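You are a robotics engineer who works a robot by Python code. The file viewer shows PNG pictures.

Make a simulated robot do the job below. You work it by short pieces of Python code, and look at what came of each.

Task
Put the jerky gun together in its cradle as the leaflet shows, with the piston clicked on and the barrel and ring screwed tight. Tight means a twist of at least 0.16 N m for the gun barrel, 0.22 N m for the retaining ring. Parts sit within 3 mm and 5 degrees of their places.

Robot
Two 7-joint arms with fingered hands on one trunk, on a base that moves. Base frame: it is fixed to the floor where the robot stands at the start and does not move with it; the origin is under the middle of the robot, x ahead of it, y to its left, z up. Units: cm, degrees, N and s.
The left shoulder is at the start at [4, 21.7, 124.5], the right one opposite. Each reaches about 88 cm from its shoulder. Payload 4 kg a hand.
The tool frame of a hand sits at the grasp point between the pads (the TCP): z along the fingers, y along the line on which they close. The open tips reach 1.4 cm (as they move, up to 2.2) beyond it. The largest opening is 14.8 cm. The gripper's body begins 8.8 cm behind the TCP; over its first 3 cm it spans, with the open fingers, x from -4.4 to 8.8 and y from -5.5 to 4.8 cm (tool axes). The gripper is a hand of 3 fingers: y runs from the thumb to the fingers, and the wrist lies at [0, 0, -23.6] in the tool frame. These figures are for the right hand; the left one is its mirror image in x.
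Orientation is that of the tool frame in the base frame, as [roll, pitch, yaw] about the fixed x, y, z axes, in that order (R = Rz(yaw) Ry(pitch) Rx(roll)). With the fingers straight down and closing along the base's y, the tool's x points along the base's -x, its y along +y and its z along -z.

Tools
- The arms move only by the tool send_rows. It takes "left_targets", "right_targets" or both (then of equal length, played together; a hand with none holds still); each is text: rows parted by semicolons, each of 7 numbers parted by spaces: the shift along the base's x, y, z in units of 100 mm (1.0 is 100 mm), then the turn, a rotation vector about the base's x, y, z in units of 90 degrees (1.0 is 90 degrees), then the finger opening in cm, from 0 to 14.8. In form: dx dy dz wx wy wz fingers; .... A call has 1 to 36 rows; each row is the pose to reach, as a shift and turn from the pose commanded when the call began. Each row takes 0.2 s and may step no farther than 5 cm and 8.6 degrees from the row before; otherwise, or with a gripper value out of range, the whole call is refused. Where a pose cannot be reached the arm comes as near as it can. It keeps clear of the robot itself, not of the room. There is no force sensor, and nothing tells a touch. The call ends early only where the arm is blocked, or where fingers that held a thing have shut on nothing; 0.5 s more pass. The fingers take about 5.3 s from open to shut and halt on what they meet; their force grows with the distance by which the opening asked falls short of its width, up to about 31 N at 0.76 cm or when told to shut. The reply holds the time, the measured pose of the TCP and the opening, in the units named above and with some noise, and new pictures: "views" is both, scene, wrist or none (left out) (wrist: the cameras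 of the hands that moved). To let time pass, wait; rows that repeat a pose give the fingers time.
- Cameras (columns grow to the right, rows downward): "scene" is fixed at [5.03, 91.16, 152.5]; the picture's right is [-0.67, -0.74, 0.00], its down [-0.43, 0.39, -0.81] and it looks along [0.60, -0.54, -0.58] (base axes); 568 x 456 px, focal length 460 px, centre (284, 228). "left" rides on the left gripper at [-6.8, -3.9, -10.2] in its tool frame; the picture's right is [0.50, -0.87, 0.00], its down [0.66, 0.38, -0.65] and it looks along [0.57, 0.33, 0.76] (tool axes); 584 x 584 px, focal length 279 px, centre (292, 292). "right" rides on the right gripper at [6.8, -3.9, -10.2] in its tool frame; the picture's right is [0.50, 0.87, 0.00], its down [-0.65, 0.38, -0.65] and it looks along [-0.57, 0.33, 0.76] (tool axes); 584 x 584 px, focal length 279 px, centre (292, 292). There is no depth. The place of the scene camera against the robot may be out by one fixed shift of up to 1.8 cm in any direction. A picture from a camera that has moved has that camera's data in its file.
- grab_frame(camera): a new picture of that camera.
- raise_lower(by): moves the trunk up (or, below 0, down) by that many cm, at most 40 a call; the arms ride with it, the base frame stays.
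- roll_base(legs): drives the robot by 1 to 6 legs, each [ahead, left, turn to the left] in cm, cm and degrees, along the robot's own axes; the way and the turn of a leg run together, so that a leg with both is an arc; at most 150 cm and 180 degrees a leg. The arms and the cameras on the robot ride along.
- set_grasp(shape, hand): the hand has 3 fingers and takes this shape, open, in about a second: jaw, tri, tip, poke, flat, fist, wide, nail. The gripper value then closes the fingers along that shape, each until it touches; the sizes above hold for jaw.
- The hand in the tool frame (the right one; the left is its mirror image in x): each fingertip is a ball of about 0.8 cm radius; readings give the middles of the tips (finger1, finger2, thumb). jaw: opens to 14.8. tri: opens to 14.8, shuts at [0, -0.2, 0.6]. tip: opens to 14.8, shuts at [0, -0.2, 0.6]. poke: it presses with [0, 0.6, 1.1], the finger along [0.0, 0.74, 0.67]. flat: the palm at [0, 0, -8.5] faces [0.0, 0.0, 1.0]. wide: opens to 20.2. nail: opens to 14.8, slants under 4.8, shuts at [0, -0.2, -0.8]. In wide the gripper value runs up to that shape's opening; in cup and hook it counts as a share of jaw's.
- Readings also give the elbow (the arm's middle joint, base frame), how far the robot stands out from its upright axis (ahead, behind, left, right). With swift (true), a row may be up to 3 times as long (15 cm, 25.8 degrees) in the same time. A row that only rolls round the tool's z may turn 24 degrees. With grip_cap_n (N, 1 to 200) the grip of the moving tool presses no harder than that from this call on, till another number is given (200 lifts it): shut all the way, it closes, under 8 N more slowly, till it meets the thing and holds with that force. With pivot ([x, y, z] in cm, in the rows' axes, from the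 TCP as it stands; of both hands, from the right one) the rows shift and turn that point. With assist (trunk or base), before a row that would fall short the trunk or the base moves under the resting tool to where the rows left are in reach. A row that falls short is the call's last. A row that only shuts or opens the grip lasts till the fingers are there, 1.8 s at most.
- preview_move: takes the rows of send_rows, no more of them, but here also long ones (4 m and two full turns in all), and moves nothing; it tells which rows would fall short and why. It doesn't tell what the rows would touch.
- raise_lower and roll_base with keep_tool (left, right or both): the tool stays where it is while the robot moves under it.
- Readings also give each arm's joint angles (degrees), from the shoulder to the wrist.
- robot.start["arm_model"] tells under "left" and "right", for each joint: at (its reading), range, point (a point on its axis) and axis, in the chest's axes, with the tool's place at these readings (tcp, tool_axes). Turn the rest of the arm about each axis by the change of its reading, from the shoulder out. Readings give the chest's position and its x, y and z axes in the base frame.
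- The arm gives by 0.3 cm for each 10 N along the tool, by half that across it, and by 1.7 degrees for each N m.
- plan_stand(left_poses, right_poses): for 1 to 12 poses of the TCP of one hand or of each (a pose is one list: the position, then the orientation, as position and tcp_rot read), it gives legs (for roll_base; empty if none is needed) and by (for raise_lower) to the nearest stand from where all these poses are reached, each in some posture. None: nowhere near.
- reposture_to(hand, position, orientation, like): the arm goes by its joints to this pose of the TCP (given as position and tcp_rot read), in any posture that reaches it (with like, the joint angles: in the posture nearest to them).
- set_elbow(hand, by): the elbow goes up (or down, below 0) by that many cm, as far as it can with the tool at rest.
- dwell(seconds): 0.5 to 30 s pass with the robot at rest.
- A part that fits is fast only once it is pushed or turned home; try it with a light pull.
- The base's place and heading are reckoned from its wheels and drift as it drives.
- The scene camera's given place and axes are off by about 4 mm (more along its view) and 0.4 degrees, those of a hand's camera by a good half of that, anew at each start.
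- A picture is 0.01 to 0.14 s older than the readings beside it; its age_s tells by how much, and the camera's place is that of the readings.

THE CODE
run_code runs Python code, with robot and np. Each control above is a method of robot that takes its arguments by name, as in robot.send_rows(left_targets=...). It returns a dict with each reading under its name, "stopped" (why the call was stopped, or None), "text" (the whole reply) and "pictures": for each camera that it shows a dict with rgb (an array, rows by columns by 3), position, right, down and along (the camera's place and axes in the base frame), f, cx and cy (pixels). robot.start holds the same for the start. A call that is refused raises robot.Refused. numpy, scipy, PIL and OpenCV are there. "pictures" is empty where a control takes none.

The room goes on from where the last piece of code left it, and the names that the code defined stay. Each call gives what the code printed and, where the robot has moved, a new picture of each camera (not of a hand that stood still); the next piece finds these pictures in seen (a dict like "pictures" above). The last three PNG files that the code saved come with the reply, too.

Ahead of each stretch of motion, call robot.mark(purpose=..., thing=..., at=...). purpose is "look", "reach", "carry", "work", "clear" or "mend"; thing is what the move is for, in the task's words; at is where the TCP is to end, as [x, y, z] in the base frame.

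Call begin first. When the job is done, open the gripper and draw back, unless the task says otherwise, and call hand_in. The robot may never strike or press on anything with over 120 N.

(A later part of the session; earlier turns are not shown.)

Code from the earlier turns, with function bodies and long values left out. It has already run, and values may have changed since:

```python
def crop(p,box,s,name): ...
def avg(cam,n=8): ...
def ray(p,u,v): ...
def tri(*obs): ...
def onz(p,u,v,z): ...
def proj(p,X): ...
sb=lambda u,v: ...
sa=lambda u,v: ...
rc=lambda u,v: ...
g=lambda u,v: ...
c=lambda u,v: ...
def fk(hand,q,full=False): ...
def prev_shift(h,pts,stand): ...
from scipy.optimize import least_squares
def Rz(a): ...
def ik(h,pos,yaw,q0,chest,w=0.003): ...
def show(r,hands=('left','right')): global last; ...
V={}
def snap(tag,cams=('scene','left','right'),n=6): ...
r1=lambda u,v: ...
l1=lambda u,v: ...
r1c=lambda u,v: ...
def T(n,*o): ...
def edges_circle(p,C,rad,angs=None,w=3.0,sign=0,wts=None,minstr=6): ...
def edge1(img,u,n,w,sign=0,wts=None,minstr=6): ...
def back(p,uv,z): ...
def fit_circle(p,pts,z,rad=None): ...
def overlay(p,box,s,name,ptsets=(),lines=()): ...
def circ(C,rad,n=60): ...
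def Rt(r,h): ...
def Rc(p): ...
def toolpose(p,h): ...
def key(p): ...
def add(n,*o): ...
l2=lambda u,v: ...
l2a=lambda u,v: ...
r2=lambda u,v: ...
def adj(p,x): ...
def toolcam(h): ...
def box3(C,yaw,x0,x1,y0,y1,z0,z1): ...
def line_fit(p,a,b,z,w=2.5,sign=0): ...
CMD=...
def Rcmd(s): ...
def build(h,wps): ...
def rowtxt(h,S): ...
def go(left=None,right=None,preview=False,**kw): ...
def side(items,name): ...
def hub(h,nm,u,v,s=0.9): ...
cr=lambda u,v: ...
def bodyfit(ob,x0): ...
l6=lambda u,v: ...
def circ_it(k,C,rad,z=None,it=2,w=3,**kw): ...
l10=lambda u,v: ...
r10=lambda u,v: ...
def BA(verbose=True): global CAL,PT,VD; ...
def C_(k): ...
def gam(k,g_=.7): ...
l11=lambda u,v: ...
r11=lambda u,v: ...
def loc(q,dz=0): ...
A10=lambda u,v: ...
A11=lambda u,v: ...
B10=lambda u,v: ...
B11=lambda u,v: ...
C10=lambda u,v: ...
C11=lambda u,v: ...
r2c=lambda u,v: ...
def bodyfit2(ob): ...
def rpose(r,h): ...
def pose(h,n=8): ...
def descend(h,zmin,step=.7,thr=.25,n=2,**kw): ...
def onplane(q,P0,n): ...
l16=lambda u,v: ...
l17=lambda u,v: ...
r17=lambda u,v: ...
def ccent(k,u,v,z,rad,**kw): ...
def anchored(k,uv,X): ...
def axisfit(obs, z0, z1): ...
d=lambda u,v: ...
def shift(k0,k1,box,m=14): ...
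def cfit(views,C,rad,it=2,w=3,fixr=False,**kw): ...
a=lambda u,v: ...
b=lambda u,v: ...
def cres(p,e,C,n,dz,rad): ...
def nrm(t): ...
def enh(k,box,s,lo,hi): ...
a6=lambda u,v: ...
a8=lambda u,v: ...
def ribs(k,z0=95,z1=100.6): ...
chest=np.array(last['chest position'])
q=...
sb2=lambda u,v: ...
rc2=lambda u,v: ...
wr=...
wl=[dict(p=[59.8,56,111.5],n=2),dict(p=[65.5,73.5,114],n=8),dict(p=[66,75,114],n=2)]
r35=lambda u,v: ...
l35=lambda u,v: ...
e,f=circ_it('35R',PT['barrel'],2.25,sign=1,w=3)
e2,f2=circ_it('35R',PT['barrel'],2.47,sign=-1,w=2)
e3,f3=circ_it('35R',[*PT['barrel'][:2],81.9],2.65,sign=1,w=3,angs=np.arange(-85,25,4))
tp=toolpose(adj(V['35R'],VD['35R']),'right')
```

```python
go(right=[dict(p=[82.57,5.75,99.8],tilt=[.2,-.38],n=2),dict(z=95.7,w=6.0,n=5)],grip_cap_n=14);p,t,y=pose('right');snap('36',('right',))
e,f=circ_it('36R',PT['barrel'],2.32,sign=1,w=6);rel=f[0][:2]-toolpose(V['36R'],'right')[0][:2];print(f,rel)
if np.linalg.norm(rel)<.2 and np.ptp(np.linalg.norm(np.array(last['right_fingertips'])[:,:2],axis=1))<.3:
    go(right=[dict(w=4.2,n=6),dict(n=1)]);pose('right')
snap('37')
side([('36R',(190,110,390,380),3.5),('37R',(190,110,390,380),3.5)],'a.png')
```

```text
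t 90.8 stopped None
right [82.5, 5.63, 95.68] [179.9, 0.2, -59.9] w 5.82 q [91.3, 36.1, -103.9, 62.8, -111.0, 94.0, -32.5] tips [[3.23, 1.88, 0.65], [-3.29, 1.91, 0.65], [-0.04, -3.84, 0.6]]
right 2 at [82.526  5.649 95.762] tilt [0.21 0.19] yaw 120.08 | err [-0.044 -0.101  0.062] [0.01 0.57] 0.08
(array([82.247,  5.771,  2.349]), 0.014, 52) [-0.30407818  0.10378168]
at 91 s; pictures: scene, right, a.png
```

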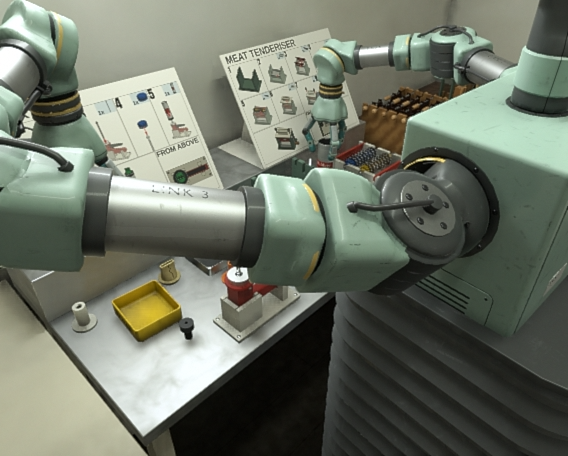

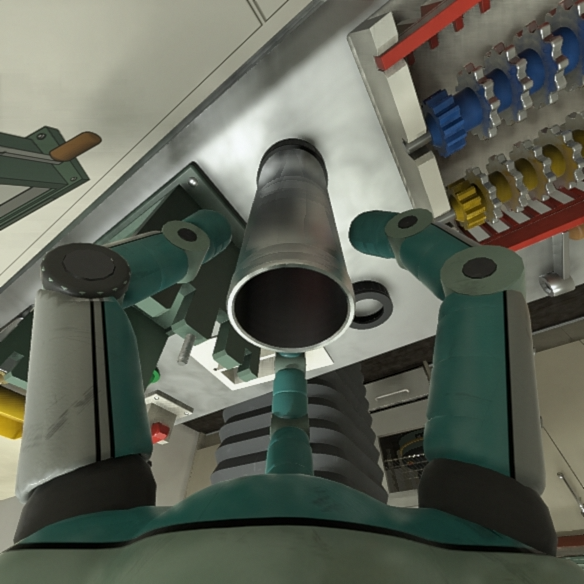

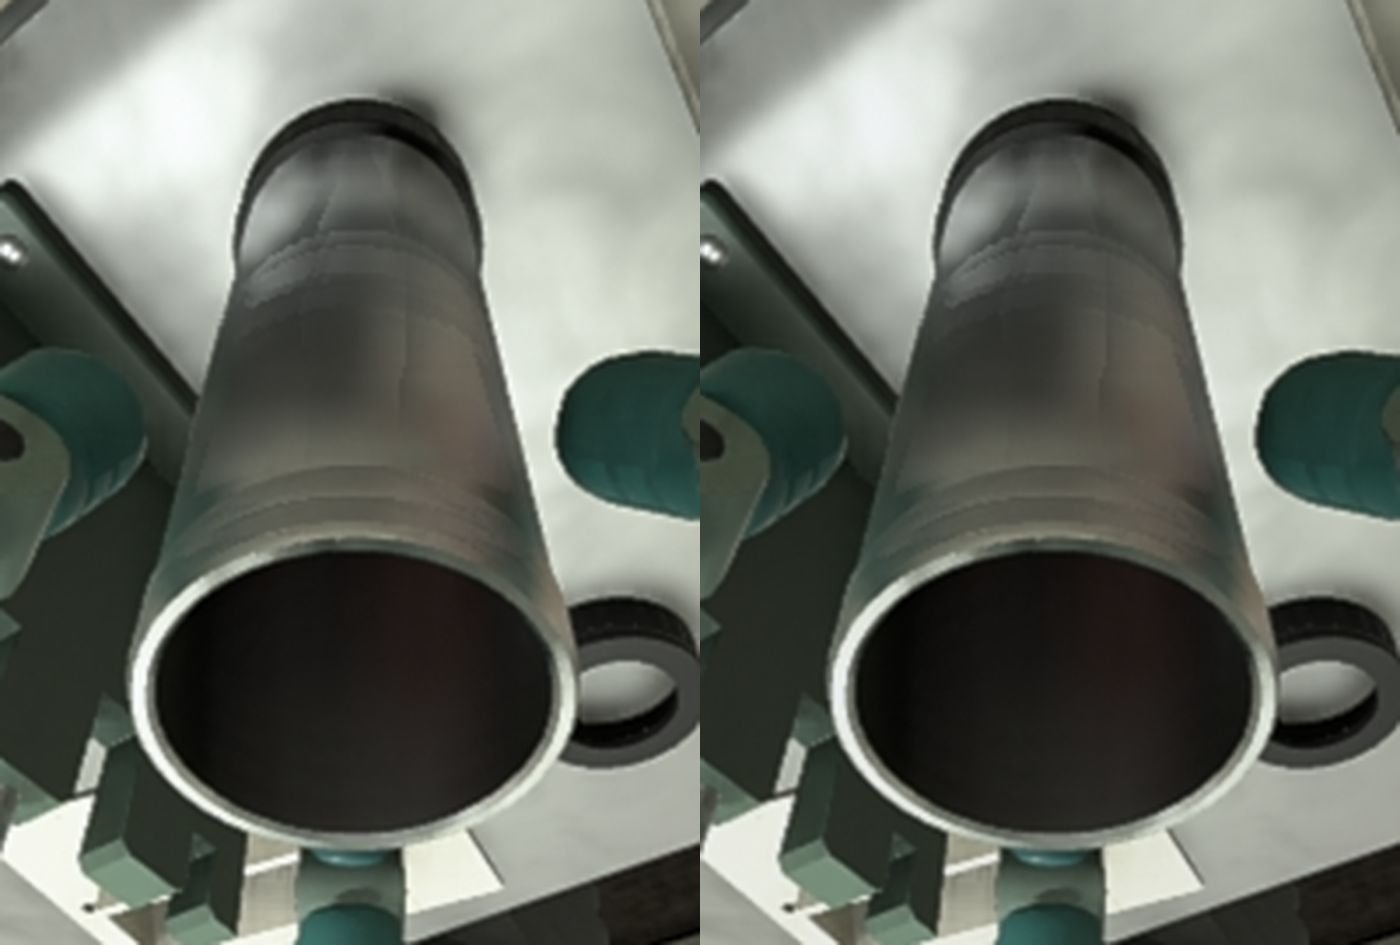

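```python
for z in [97.7,97.85,98.0]:
    print(z,[circ_it(k,[82.35,5.72,z],2.55,sign=-1,w=2.5,angs=np.arange(-30,170,5))[1][0] for k in('35R','36R')],[circ_it(k,[82.35,5.72,z],2.28,sign=1,w=2.5)[1][0] for k in('35R','36R')])
print(circ_it('36R',[82.45,5.65,81.9],2.8,sign=1,w=3,angs=np.arange(-100,45,4))[1],toolpose(V['36R'],'right')[0])
```

```text
97.7 [array([82.356,  5.723,  2.551]), array([81.938,  5.633,  2.872])] [array([82.396,  5.69 ,  2.329]), array([82.224,  5.772,  2.351])]
97.85 [array([82.429,  5.675,  2.524]), array([82.264,  5.778,  2.553])] [array([82.471,  5.642,  2.303]), array([82.356,  5.698,  2.308])]
98.0 [array([82.361,  5.529,  2.637]), array([82.396,  5.698,  2.505])] [array([82.543,  5.596,  2.279]), array([82.473,  5.71 ,  2.28 ])]
(array([82.466,  5.705,  2.797]), 0.006, 37) [82.55107818  5.66721832 95.8445116 ]
at 91 s; pictures: none, as the robot has not moved
```

```python
go(right=[dict(d=[-.12,.03,0],tilt=[.1,-.5],w=5.7,n=2),dict(w=4.2,n=5),dict(n=1)]);pose('right');snap('37')
ft=np.array(last['right_fingertips']);rr=np.linalg.norm(ft[:,:2],axis=1);print(rr)
if np.ptp(rr)<.5 and 4.6<last['right_width']<5.3:
    robot.mark(purpose='carry',thing='gun barrel',at=[59.2,54.1,108])
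    go(right=[dict(d=[0,0,.7],n=1),dict(d=[0,0,3.3],n=3)]);pose('right')
snap('38')
side([('36R',(210,120,370,370),3),('37R',(210,120,370,370),3),('38R',(210,120,370,370),3)],'a.png')
```

```text
t 92.8 stopped None
right [82.41, 5.57, 95.73] [-179.6, -0.1, -60.0] w 4.84 q [91.3, 36.6, -103.8, 64.1, -111.4, 93.4, -31.5] tips [[2.55, 1.49, 0.51], [-2.58, 1.42, 0.52], [-0.02, -3.07, 0.59]]
right 2 at [82.443  5.651 95.726] tilt [ 0.12 -0.36] yaw 120.00 | err [-0.007 -0.129  0.026] [0.02 0.14] 0.00
[2.95340481 2.9449618  3.07006515]
t 94.1 stopped None
right [82.38, 5.6, 99.61] [-179.6, 0.0, -60.0] w 4.84 q [95.8, 37.0, -104.5, 65.1, -111.0, 97.6, -33.1] tips [[2.55, 1.49, 0.51], [-2.58, 1.42, 0.52], [-0.02, -3.07, 0.59]]
right 2 at [82.408  5.664 99.608] tilt [ 0.2  -0.37] yaw 120.03 | err [-0.042 -0.116 -0.092] [0.1  0.13] 0.03
at 94 s; pictures: scene, right, a.png
```

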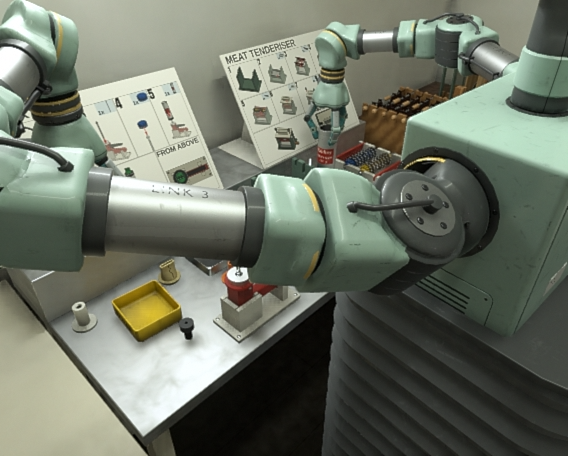

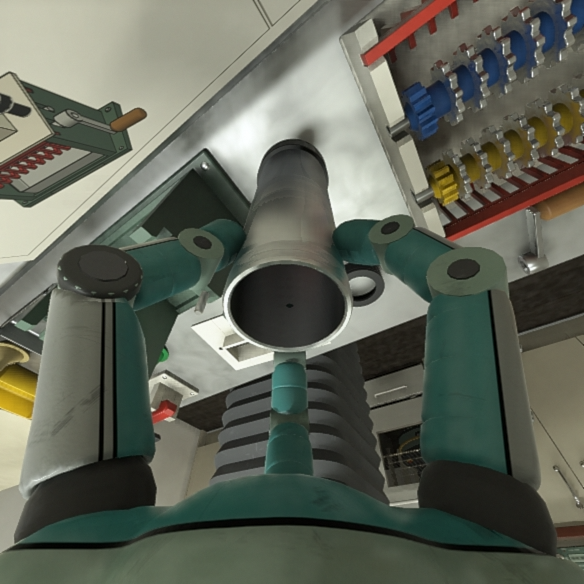

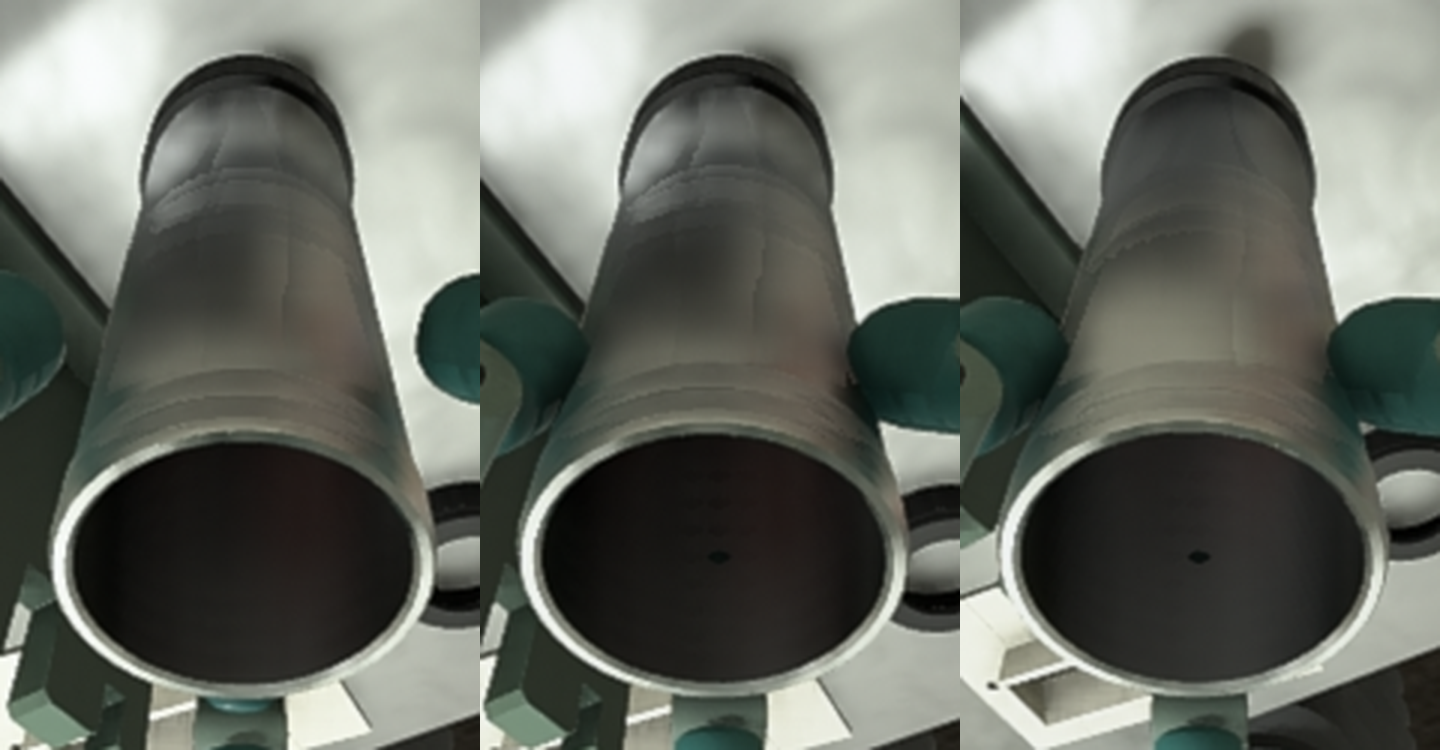

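```python
wr=[dict(p=[82,5.8,108],yaw=150,n=4),dict(p=[80,8,115],yaw=174,n=3),dict(p=[75,18,121],yaw=206,tilt=[0,0],n=4),dict(p=[62,48,123],yaw=278,n=9),dict(p=[59.6,53.3,122.3],yaw=292,n=2),dict(p=[59.25,54.15,121.3],yaw=298,n=2)]
go(right=wr,preview=True)
```

```text
24 rows every row is in reach
right fingertips at the last pose, as now bent (base frame): [[59.1, 56.9, 120.9], [61.7, 52.4, 120.9], [56.4, 52.5, 120.9]]
at 94 s; pictures: scene
```

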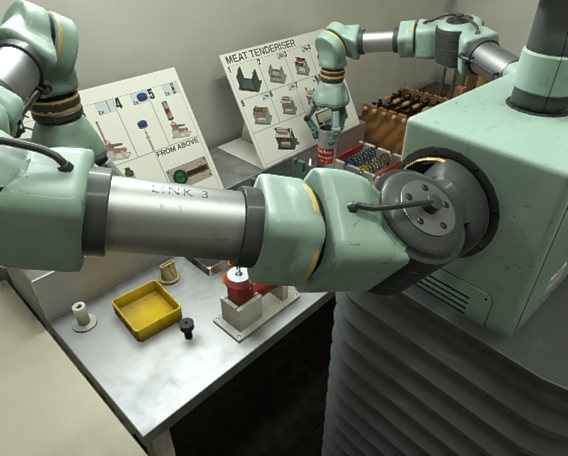

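```python
r=go(right=wr);pose('right');snap('39');print([l for l in r['text'].split('\n') if 'allow' in l or 'chest pos' in l])
crop(V['39R'],(215,60,385,370),3.5,'a.png');crop(V['39L'],(300,230,460,480),4.5,'b.png');crop(V['39S'],(180,60,300,300),4.5,'c.png')
```

```text
t 100.3 stopped None
right [59.08, 53.91, 121.29] [179.9, 0.1, 117.9] w 4.89 q [122.7, -12.1, -91.6, 75.2, -92.5, 109.6, -156.5] tips [[2.58, 1.44, 0.52], [-2.58, 1.42, 0.52], [-0.04, -2.91, 0.54]]
right 2 at [ 59.126  54.003 121.364] tilt [-0.11 -0.09] yaw 297.92 | err [-0.124 -0.147  0.064] [-0.11 -0.09] -0.08
["right joints allow a turn about the tool's z of: [330.0, -10.0]", 'chest position: [21.45, 37.45, 124.53]']
at 100 s; pictures: scene, right, a.png, b.png, c.png
```

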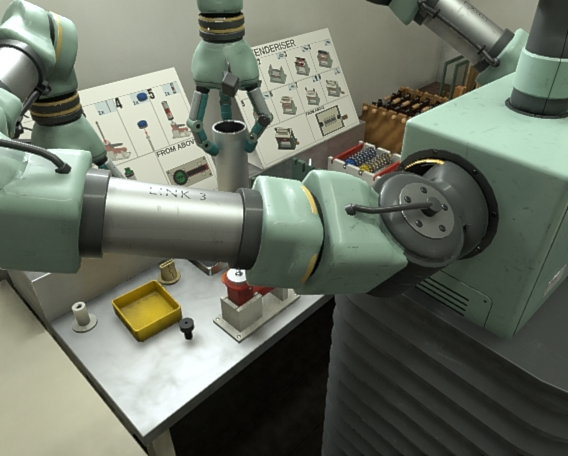

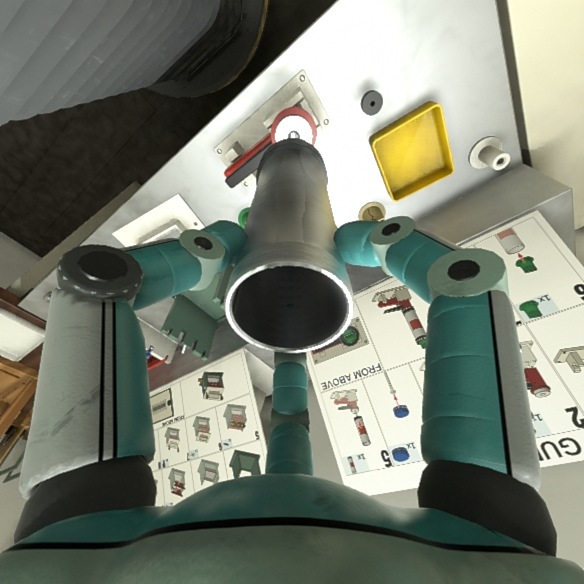

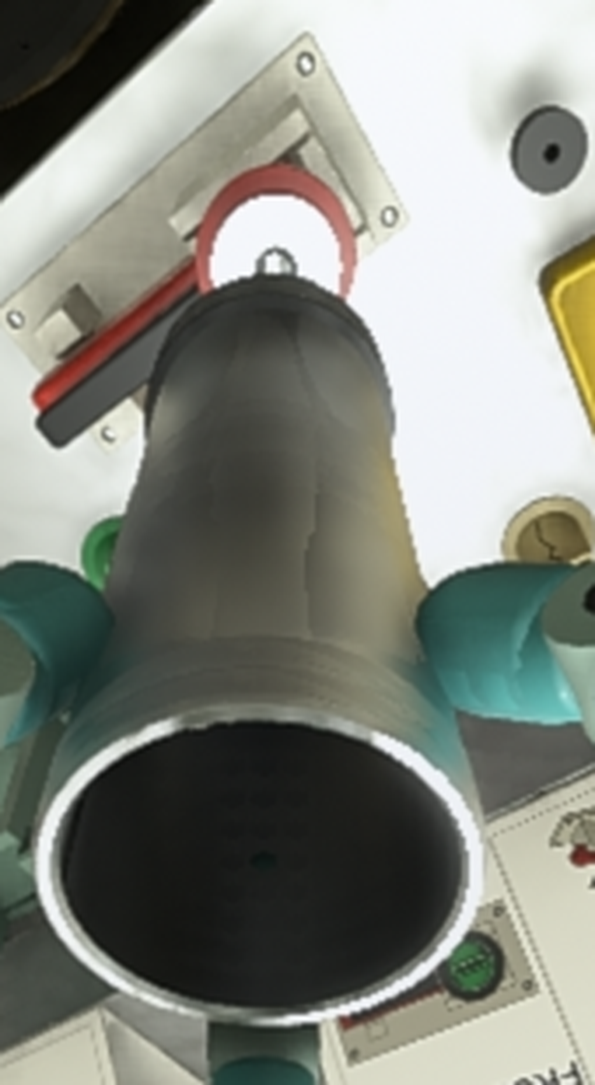

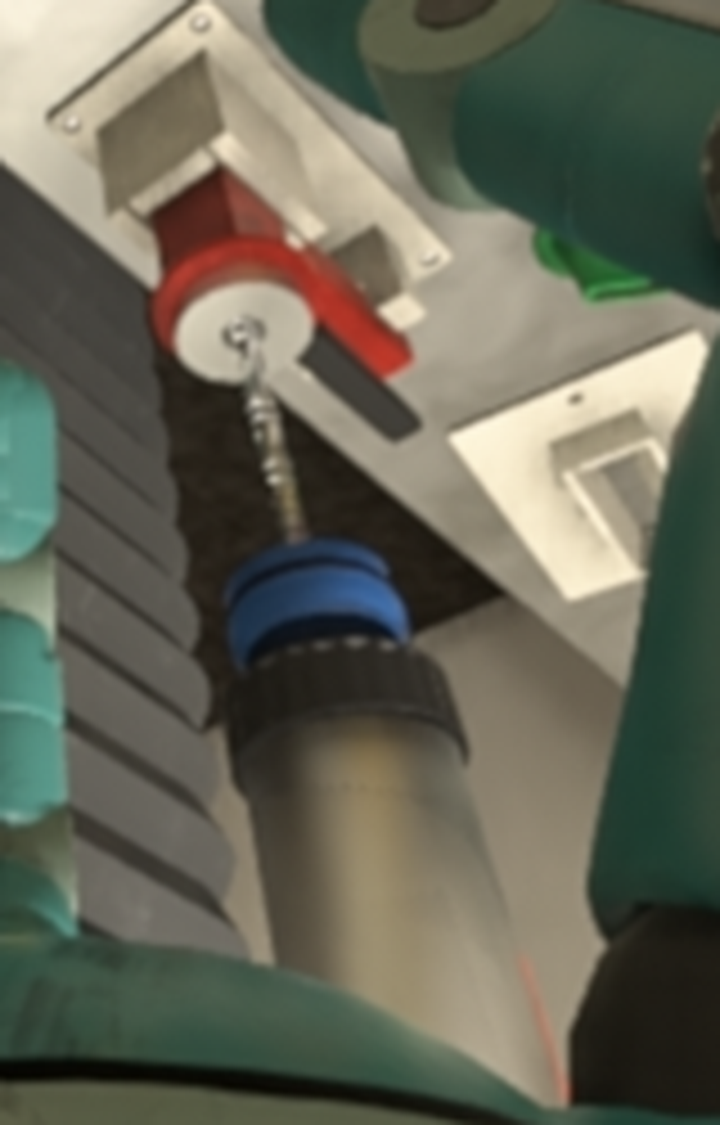

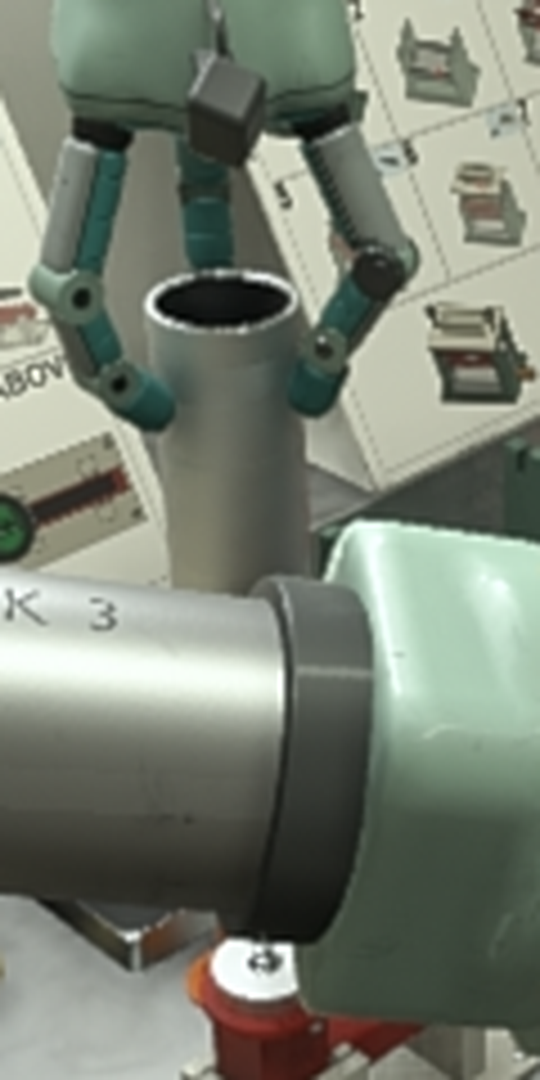

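```python
def pnp(k,obs):
    f=lambda x:np.r_[np.concatenate([(proj(adj(V[k],CAL[k[-1]]+x),PT[n])-[u,v])/.3 for n,(u,v) in obs]),x/[.06,.06,.06,.1,.1,.1]]
    s=least_squares(f,np.zeros(6));VD[k]=s.x;print(k,'pnp',s.x.round(2),(s.fun[:-6]*.3).round(1))
a=lambda u,v:(215+u/3.5,60+v/3.5);b=lambda u,v:(300+u/4.5,230+v/4.5)
pnp('39R',[('screwA',a(306,63)),('screwD',a(390,215)),('screwB',a(15,318)),('screwC',a(108,434)),('knob',a(551,152)),('hole',a(276,270)),('rodst',(499.3,159.3))])
pnp('39L',[('screwD',b(201,22)),('screwA',b(72,123)),('screwC',b(429,258)),('hole',b(244,331))])
pnp('34L',[('screwA',(230+140/6,120+90/6)),('hole',(230+397/6,120+300/6)),('screwD',(292,87.8)),('knob',(251,16.3))])
x,Es=cfit([(C_('39R'),np.arange(75,220,4)),(C_('39L'),np.arange(15,125,5))],[59.1,54.0,107.55],2.8,fixr=True,w=2.5)
xt,Et=cfit([(C_('39R'),None)],[59.1,54.0,123.55],2.55,fixr=True,w=2.5,sign=-1)
xp,Ep=cfit([(C_('34L'),np.arange(110,350,5)),(C_('35L'),np.arange(170,330,5)),(C_('34R'),np.arange(-20,130,5))],[59.2,54.05,106.1],2.17,fixr=True,w=2.5,sign=-1,wts=[-.7,0,.7])
print('hole',PT['hole'])
def tube(p,C0,C1,rad):
    out=[]
    for sgn in(1,-1):
        L=[]
        for C in(np.array(C0),np.array(C1)):
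            d=p['position'][:2]-C[:2];an=np.arctan2(d[1],d[0])+sgn*np.arccos(rad/np.linalg.norm(d));L.append(C+rad*np.array([np.cos(an),np.sin(an),0]))
        out.append(np.array(L))
    return out
mod=lambda p:[circ(x[:3],2.8),circ(xp[:3],2.17),circ(xp[:3]-[0,0,1.7],2.17)]+tube(p,x[:3],xt[:3],2.45)
overlay(V['39R'],(245,100,345,230),8,'a.png',[Es[0]],[proj(C_('39R'),m) for m in mod(C_('39R'))])
overlay(V[gam('39L')],(340,340,425,450),10,'b.png',[Es[1]],[proj(C_('39L'),m) for m in mod(C_('39L'))])
overlay(V['39S'],(200,110,260,200),10,'c.png',[],[proj(C_('39S'),m) for m in mod(C_('39S'))+[circ(xt[:3],2.55)]])
```

```text
39R pnp [-0.1   0.06 -0.06 -0.14 -0.05  0.33] [-0.5  0.  -0.6 -0.1  0.5  0.1  0.5 -0.4 -0.5 -0.4 -0.3 -0.5  0.9  1.6]
39L pnp [-0.02  0.02 -0.04  0.    0.01 -0.05] [-0.2 -0.2 -0.3 -0.   0.4 -0.2  0.   0.5]
34L pnp [-0.03  0.04 -0.01 -0.02 -0.03 -0.01] [ 0.2 -0.  -0.1  0.2 -0.2  0.1 -0.  -0.2]
circle [ 59.214  53.965 107.557   2.8  ] [35, 18] 0.018
circle [ 59.239  53.928 123.667   2.55 ] [17] 0.007
circle [ 59.092  54.094 106.286   2.169] [32, 32, 30] 0.038
hole [59.16934658 54.11645129 94.46949526]
at 100 s; pictures: a.png, b.png, c.png
```

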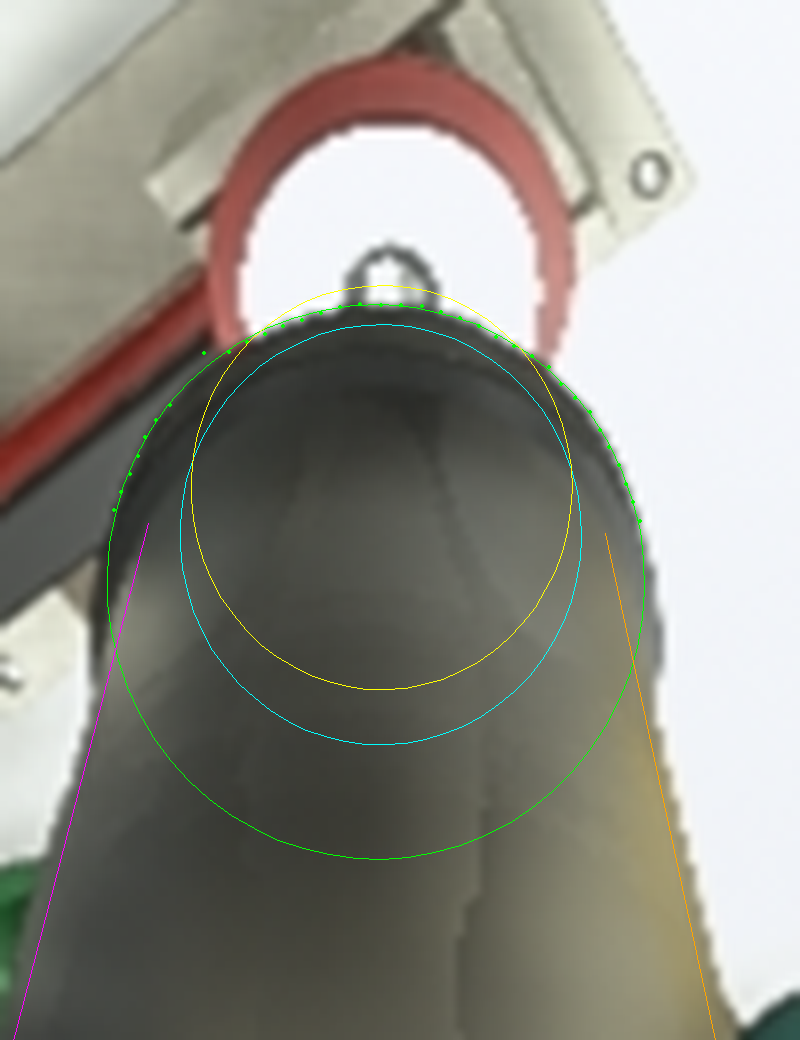

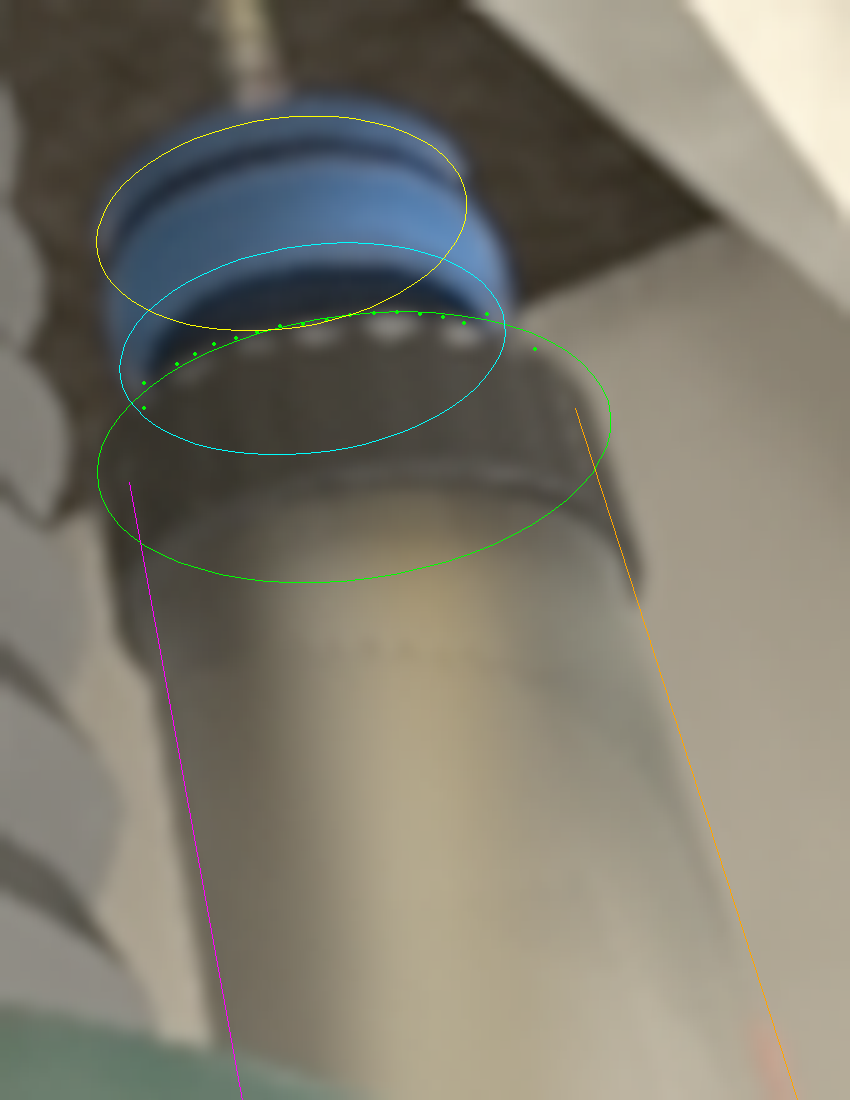

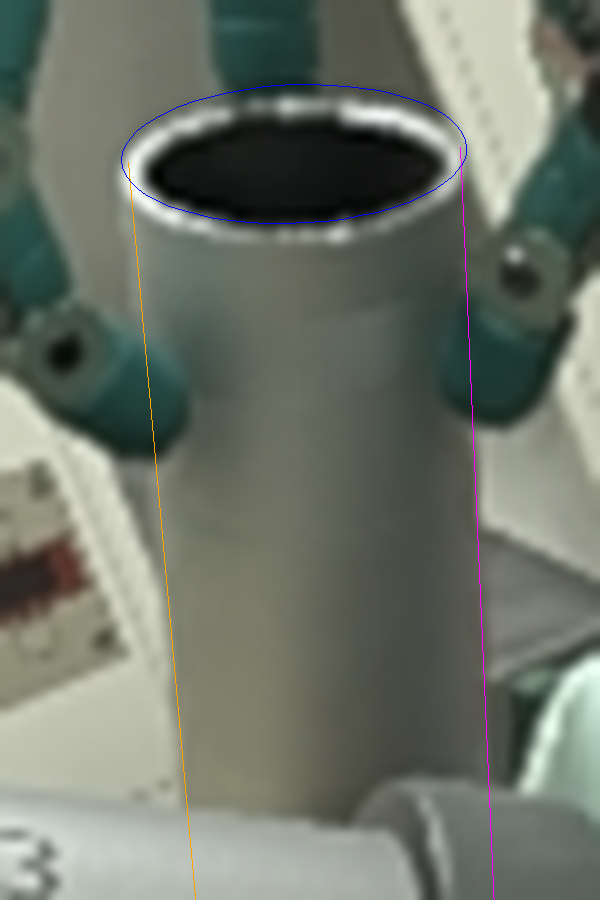

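```python
for wp in ([dict(d=[-.01,.08,-.8],n=2),dict(z=119.4,n=4)],[dict(z=117.6,n=4)],[dict(z=110.5,n=6),dict(z=108.7,n=3)]):
    go(right=wp);p,t,y=pose('right');snap('40',('right',),2);s=shift('39R','40R',(228,262,352,352),8);print(s)
    if p[2]-CMD['right']['p'][2]>.25 or abs(s[1])>2.5: break
snap('40')
side([('40R',(215,60,385,370),3.5),('40L',(300,230,460,480),4.5)],'a.png')
```

```text
t 101.9 stopped None
right [59.16, 53.94, 119.57] [179.9, 0.1, 117.9] w 4.89 q [120.8, -12.0, -92.1, 77.3, -93.3, 107.5, -154.0] tips [[2.58, 1.44, 0.52], [-2.58, 1.42, 0.52], [-0.04, -2.91, 0.54]]
right 2 at [ 59.155  54.02  119.541] tilt [-0.09 -0.11] yaw 297.91 | err [-0.085 -0.21   0.141] [-0.09 -0.11] -0.09
(0.03, -0.02, 0.96)
t 103.2 stopped None
right [59.13, 53.99, 117.67] [-180.0, 0.1, 117.9] w 4.86 q [118.8, -11.8, -92.7, 79.4, -94.2, 105.4, -151.5] tips [[2.58, 1.44, 0.52], [-2.58, 1.42, 0.52], [-0.04, -2.91, 0.54]]
right 2 at [ 59.155  54.091 117.645] tilt [-0.15 -0.04] yaw 297.92 | err [-0.085 -0.139  0.045] [-0.15 -0.04] -0.08
(0.59, -0.37, 0.9)
t 105.6 stopped None
right [59.05, 54.08, 108.68] [179.9, 0.1, 117.9] w 4.87 q [109.8, -12.2, -97.3, 85.7, -99.1, 96.6, -142.3] tips [[2.58, 1.44, 0.52], [-2.58, 1.42, 0.52], [-0.04, -2.91, 0.54]]
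right 2 at [ 59.094  54.08  108.726] tilt [-0.11 -0.07] yaw 297.88 | err [-0.146 -0.15   0.026] [-0.11 -0.07] -0.12
(0.24, -0.33, 0.87)
at 106 s; pictures: scene, right, a.png
```

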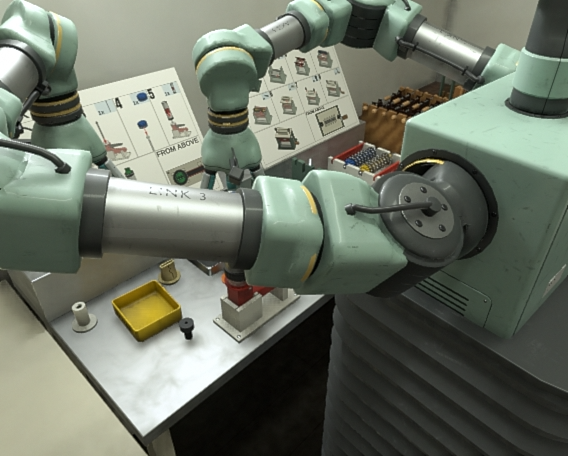

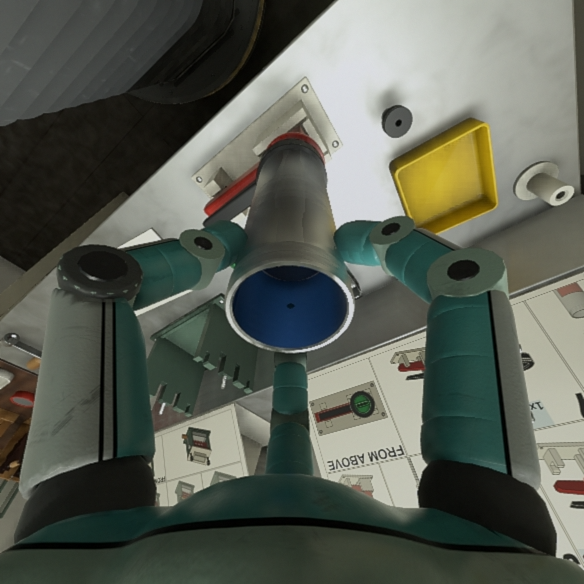

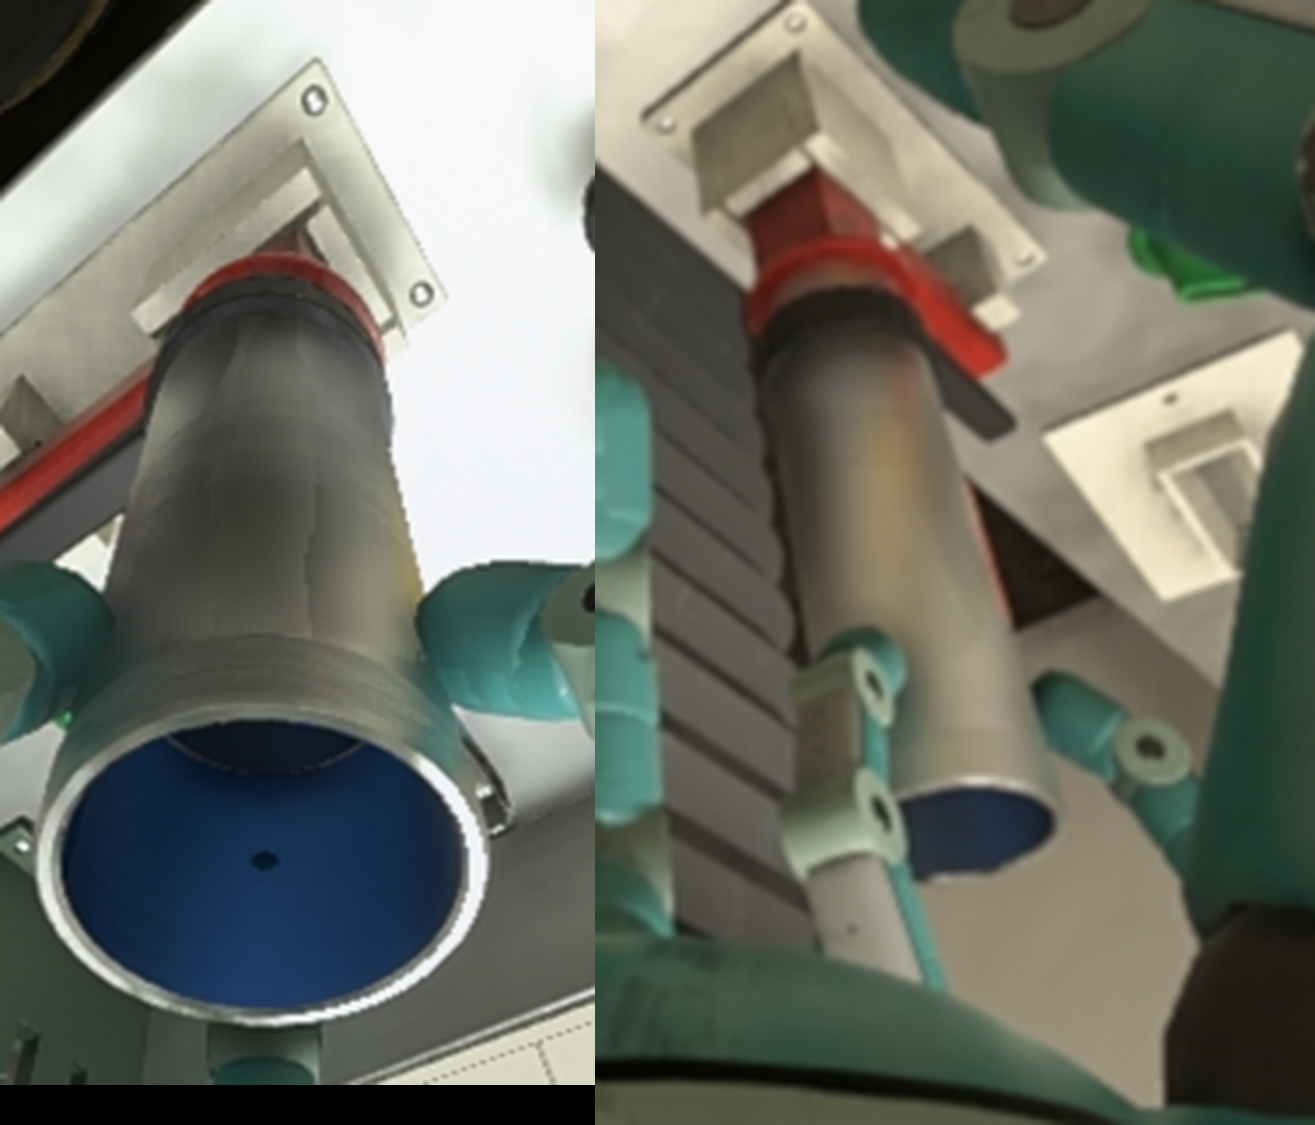

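```python
a=lambda u,v:(215+u/3.5,60+v/3.5);b=lambda u,v:(300+(u-595)/4.5,230+v/4.5)
pnp('40R',[('screwA',a(314,101)),('screwD',a(421,294)),('screwB',(199,179.3)),('knob',(398.3,123.2))])
pnp('40L',[('screwD',b(796,22)),('screwA',b(667,124)),('screwC',b(1024,258))])
x,Es=cfit([(C_('40R'),np.arange(95,200,4)),(C_('40L'),np.arange(5,125,5))],[59.15,54.0,94.93],2.8,fixr=True,w=2.5,sign=1,wts=[.9,-.2,-.2])
xf,Ef=cfit([(C_('40R'),np.arange(70,210,4)),(C_('40L'),np.r_[115:150:5])],[59.17,54.12,92.9],2.8,fixr=True,w=2.5,sign=1,wts=[0,.7,.7])
xt,Et=cfit([(C_('40R'),None)],[59.15,54.05,111],2.28,fixr=True,w=3,sign=1)
mod=lambda p:[circ(x[:3],2.8),circ(xf[:3],2.8),circ(PT['hole'],2.2)]+tube(p,x[:3],xt[:3],2.5)
overlay(V['40R'],(245,110,345,220),9,'a.png',[Es[0],Ef[0]],[proj(C_('40R'),m) for m in mod(C_('40R'))])
overlay(V[gam('40L')],(320,270,400,350),12,'b.png',[Es[1],Ef[1]],[proj(C_('40L'),m) for m in mod(C_('40L'))])
```

```text
40R pnp [-0.   -0.02  0.07 -0.02  0.04 -0.03] [-0.1  0.  -0.1  0.   0.4 -0.  -0.2 -0.1]
40L pnp [-0.02 -0.01 -0.02  0.01  0.   -0.04] [-0.2 -0.  -0.3 -0.   0.4 -0. ]
circle [59.094 54.025 95.082  2.8  ] [27, 24] 0.018
circle [59.257 54.117 92.838  2.8  ] [33, 5] 0.02
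circle [ 59.142  54.178 110.998   2.28 ] [55] 0.018
at 106 s; pictures: a.png, b.png
```

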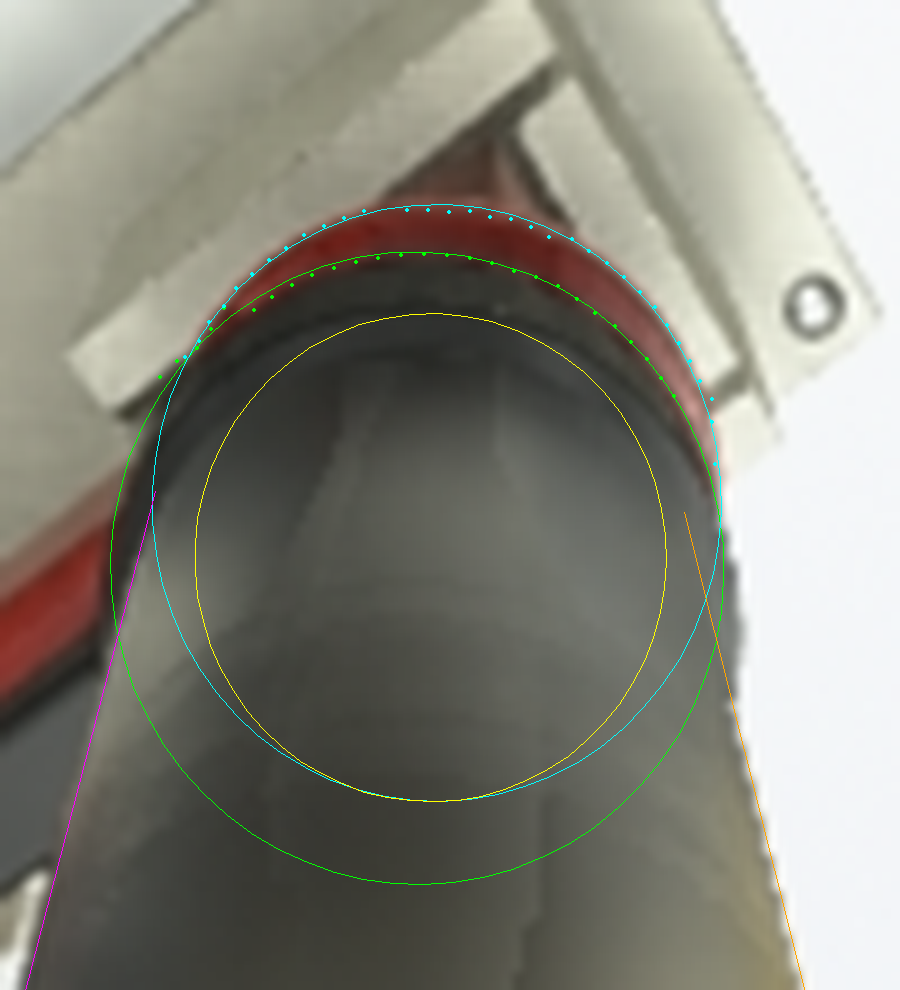

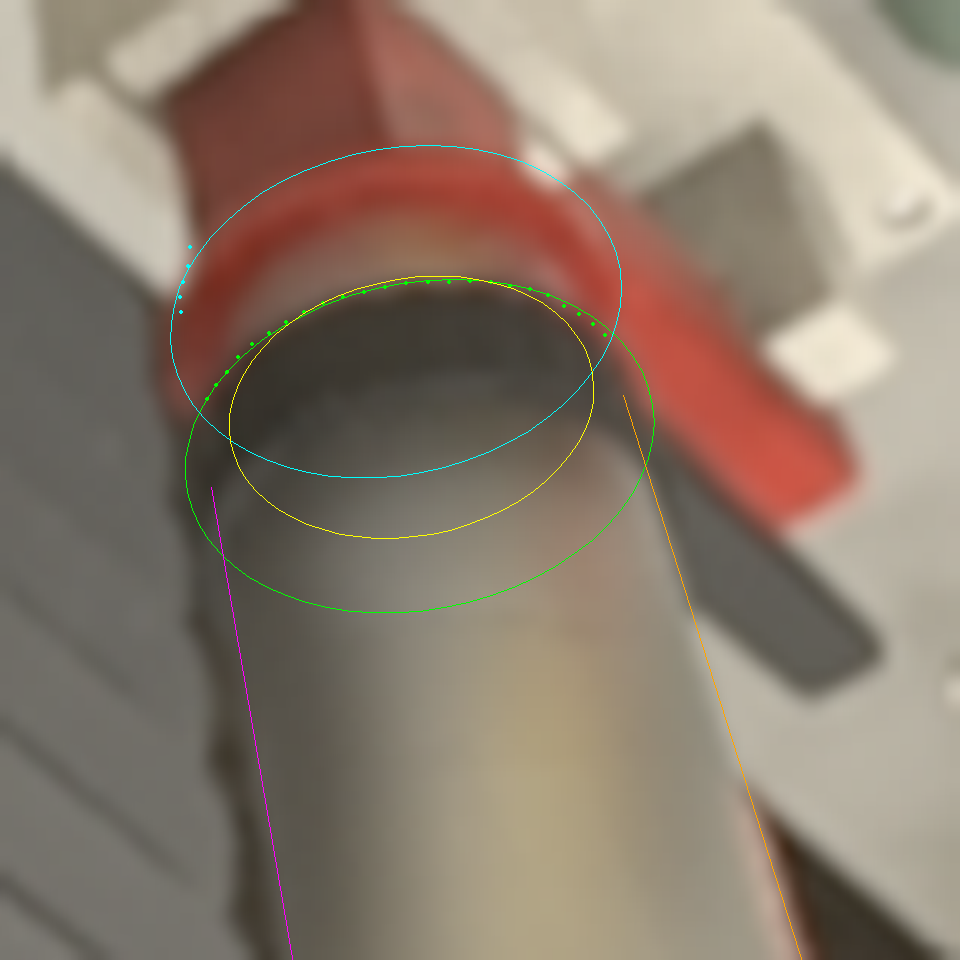

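```python
robot.mark(purpose='work',thing='gun barrel',at=[59.17,54.12,107.1])
for wp in ([dict(d=[.05,.01,-.2],tilt=[.3,-.2],n=1),dict(z=107.9,n=3)],[dict(z=107.5,n=2)]):
    go(right=wp);p,t,y=pose('right');snap('41',('right',),2);s=shift('40R','41R',(228,262,352,352),8);print(s)
    if p[2]-CMD['right']['p'][2]>.2 or abs(s[1])>1.2: break
snap('41')
side([('41R',(245,110,345,220),7),(gam('41L'),(320,270,400,350),10)],'a.png')
```

```text
t 106.7 stopped None
right [59.08, 54.02, 108.1] [179.6, -0.1, 117.8] w 4.87 q [109.0, -12.0, -97.7, 86.4, -99.8, 95.5, -141.4] tips [[2.58, 1.44, 0.52], [-2.58, 1.42, 0.52], [-0.04, -2.91, 0.54]]
right 2 at [ 59.129  54.112 108.048] tilt [ 0.27 -0.3 ] yaw 297.87 | err [-0.161 -0.128  0.148] [-0.03 -0.1 ] -0.13
(0.47, 0.42, 0.96)
t 107.2 stopped None
right [59.07, 54.02, 108.05] [179.6, -0.1, 117.8] w 4.87 q [108.9, -12.0, -97.7, 86.4, -99.9, 95.4, -141.3] tips [[2.58, 1.44, 0.52], [-2.58, 1.42, 0.52], [-0.04, -2.91, 0.54]]
right 2 at [ 59.118  54.114 108.   ] tilt [ 0.28 -0.33] yaw 297.87 | err [-0.172 -0.126  0.5  ] [-0.02 -0.13] -0.13
(0.66, 1.29, 0.97)
at 107 s; pictures: scene, right, a.png
```

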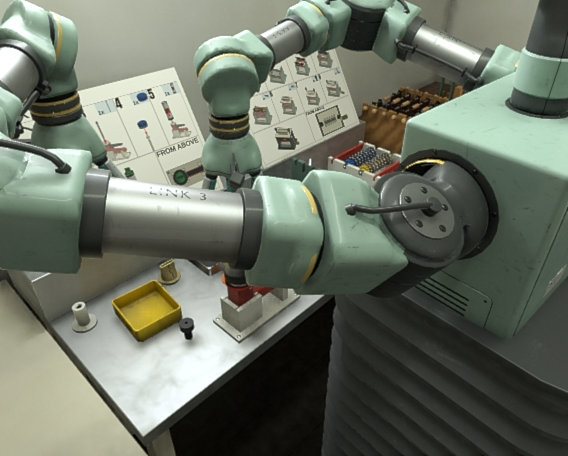

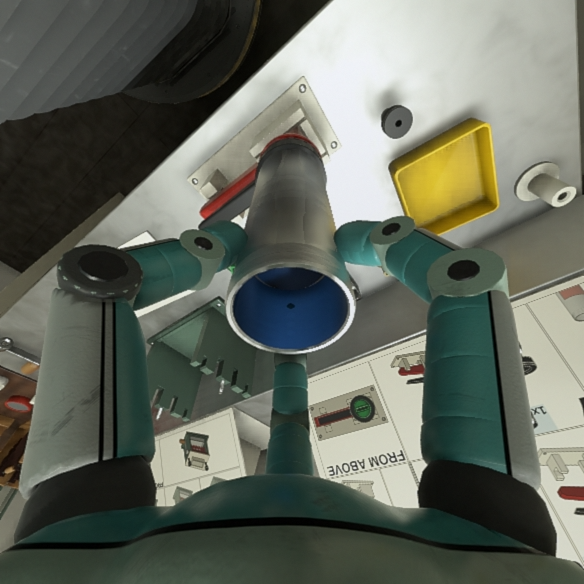

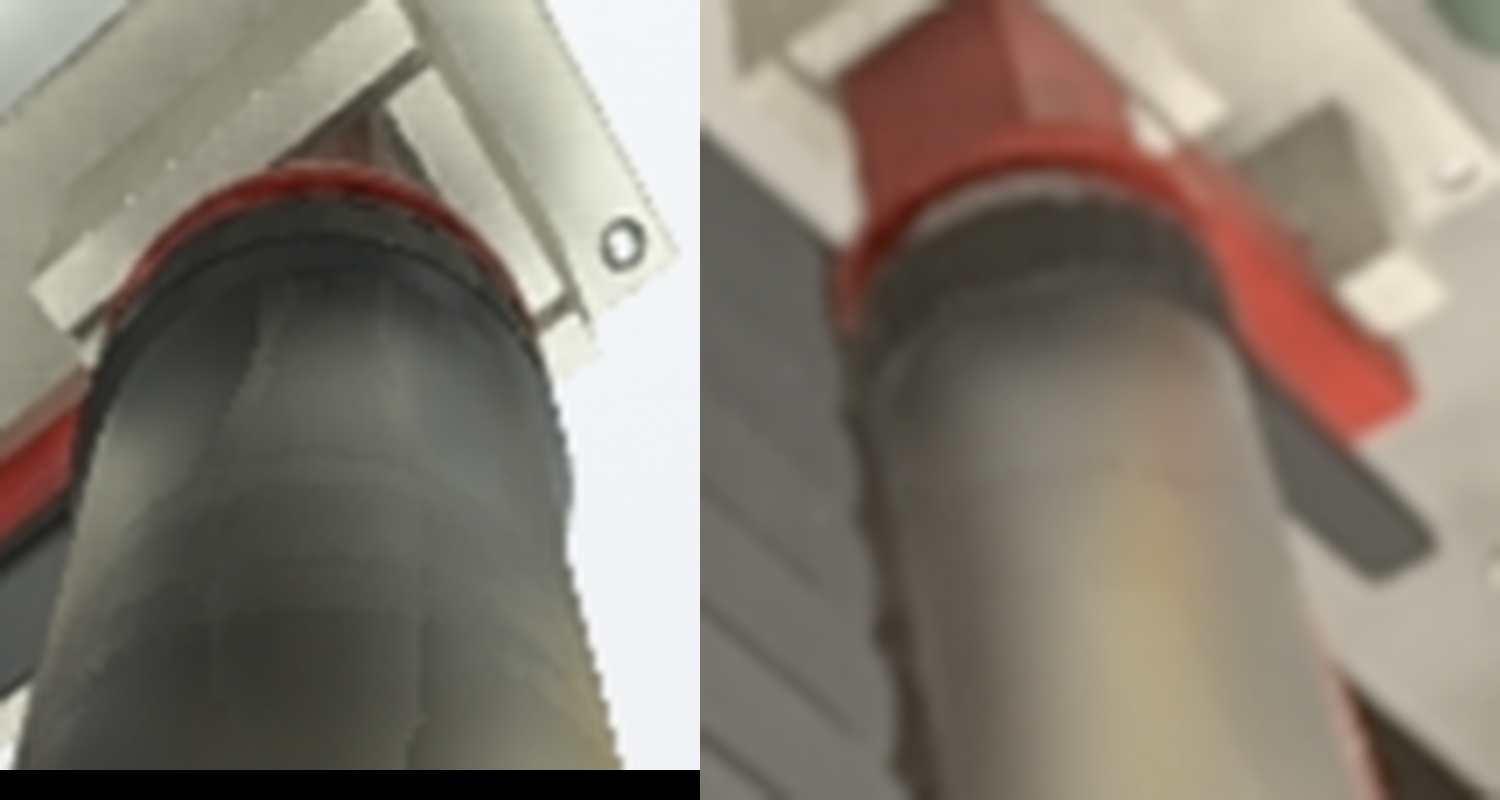

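```python
def bottomz(k):
    pn=shift('41L',k,(312,228,365,268),5);p=dict(C_('40L'));p['rgb']=V[k]['rgb'];p['cx']+=pn[0];p['cy']+=pn[1]
    best=None
    for z0 in(94.3,93.9,93.5):
        e=edges_circle(p,[59.17,54.12,z0],2.8,angs=np.arange(25,105,4),w=3,sign=1,wts=[1,0,0],minstr=10)
        if best is None or len(e)>len(best): best=e
    s=least_squares(lambda z:np.linalg.norm(back(p,best,z[0])[:,:2]-[59.17,54.12],axis=1)-2.8,[94.],loss='soft_l1',f_scale=.03)
    return round(s.x[0],3),len(best),pn
print(bottomz('41L'))
go(right=[dict(z=107.75,n=1),dict(yaw=208,z=107.7,n=11)],grip_cap_n=11);pose('right');snap('42');print(bottomz('42L'),shift('41R','42R',(228,262,352,352),8))
side([(gam('41L'),(320,270,420,440),6),(gam('42L'),(320,270,420,440),6)],'a.png')
```

```text
(np.float64(93.469), 20, (0.0, -0.01, 1.0))
t 110.2 stopped None
right [59.2, 54.03, 107.83] [179.9, -0.2, 28.1] w 4.87 q [104.4, -11.7, -92.8, 86.1, -108.0, 102.9, -53.4] tips [[2.58, 1.44, 0.52], [-2.58, 1.42, 0.52], [0.03, -3.11, 0.51]]
right 2 at [ 59.217  54.09  107.894] tilt [-0.04 -0.19] yaw 208.10 | err [-0.073 -0.15   0.194] [-0.34  0.01] 0.10
(np.float64(93.475), 20, (0.06, 0.04, 1.0)) (-0.99, -1.14, 0.75)
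at 110 s; pictures: scene, right, a.png
```

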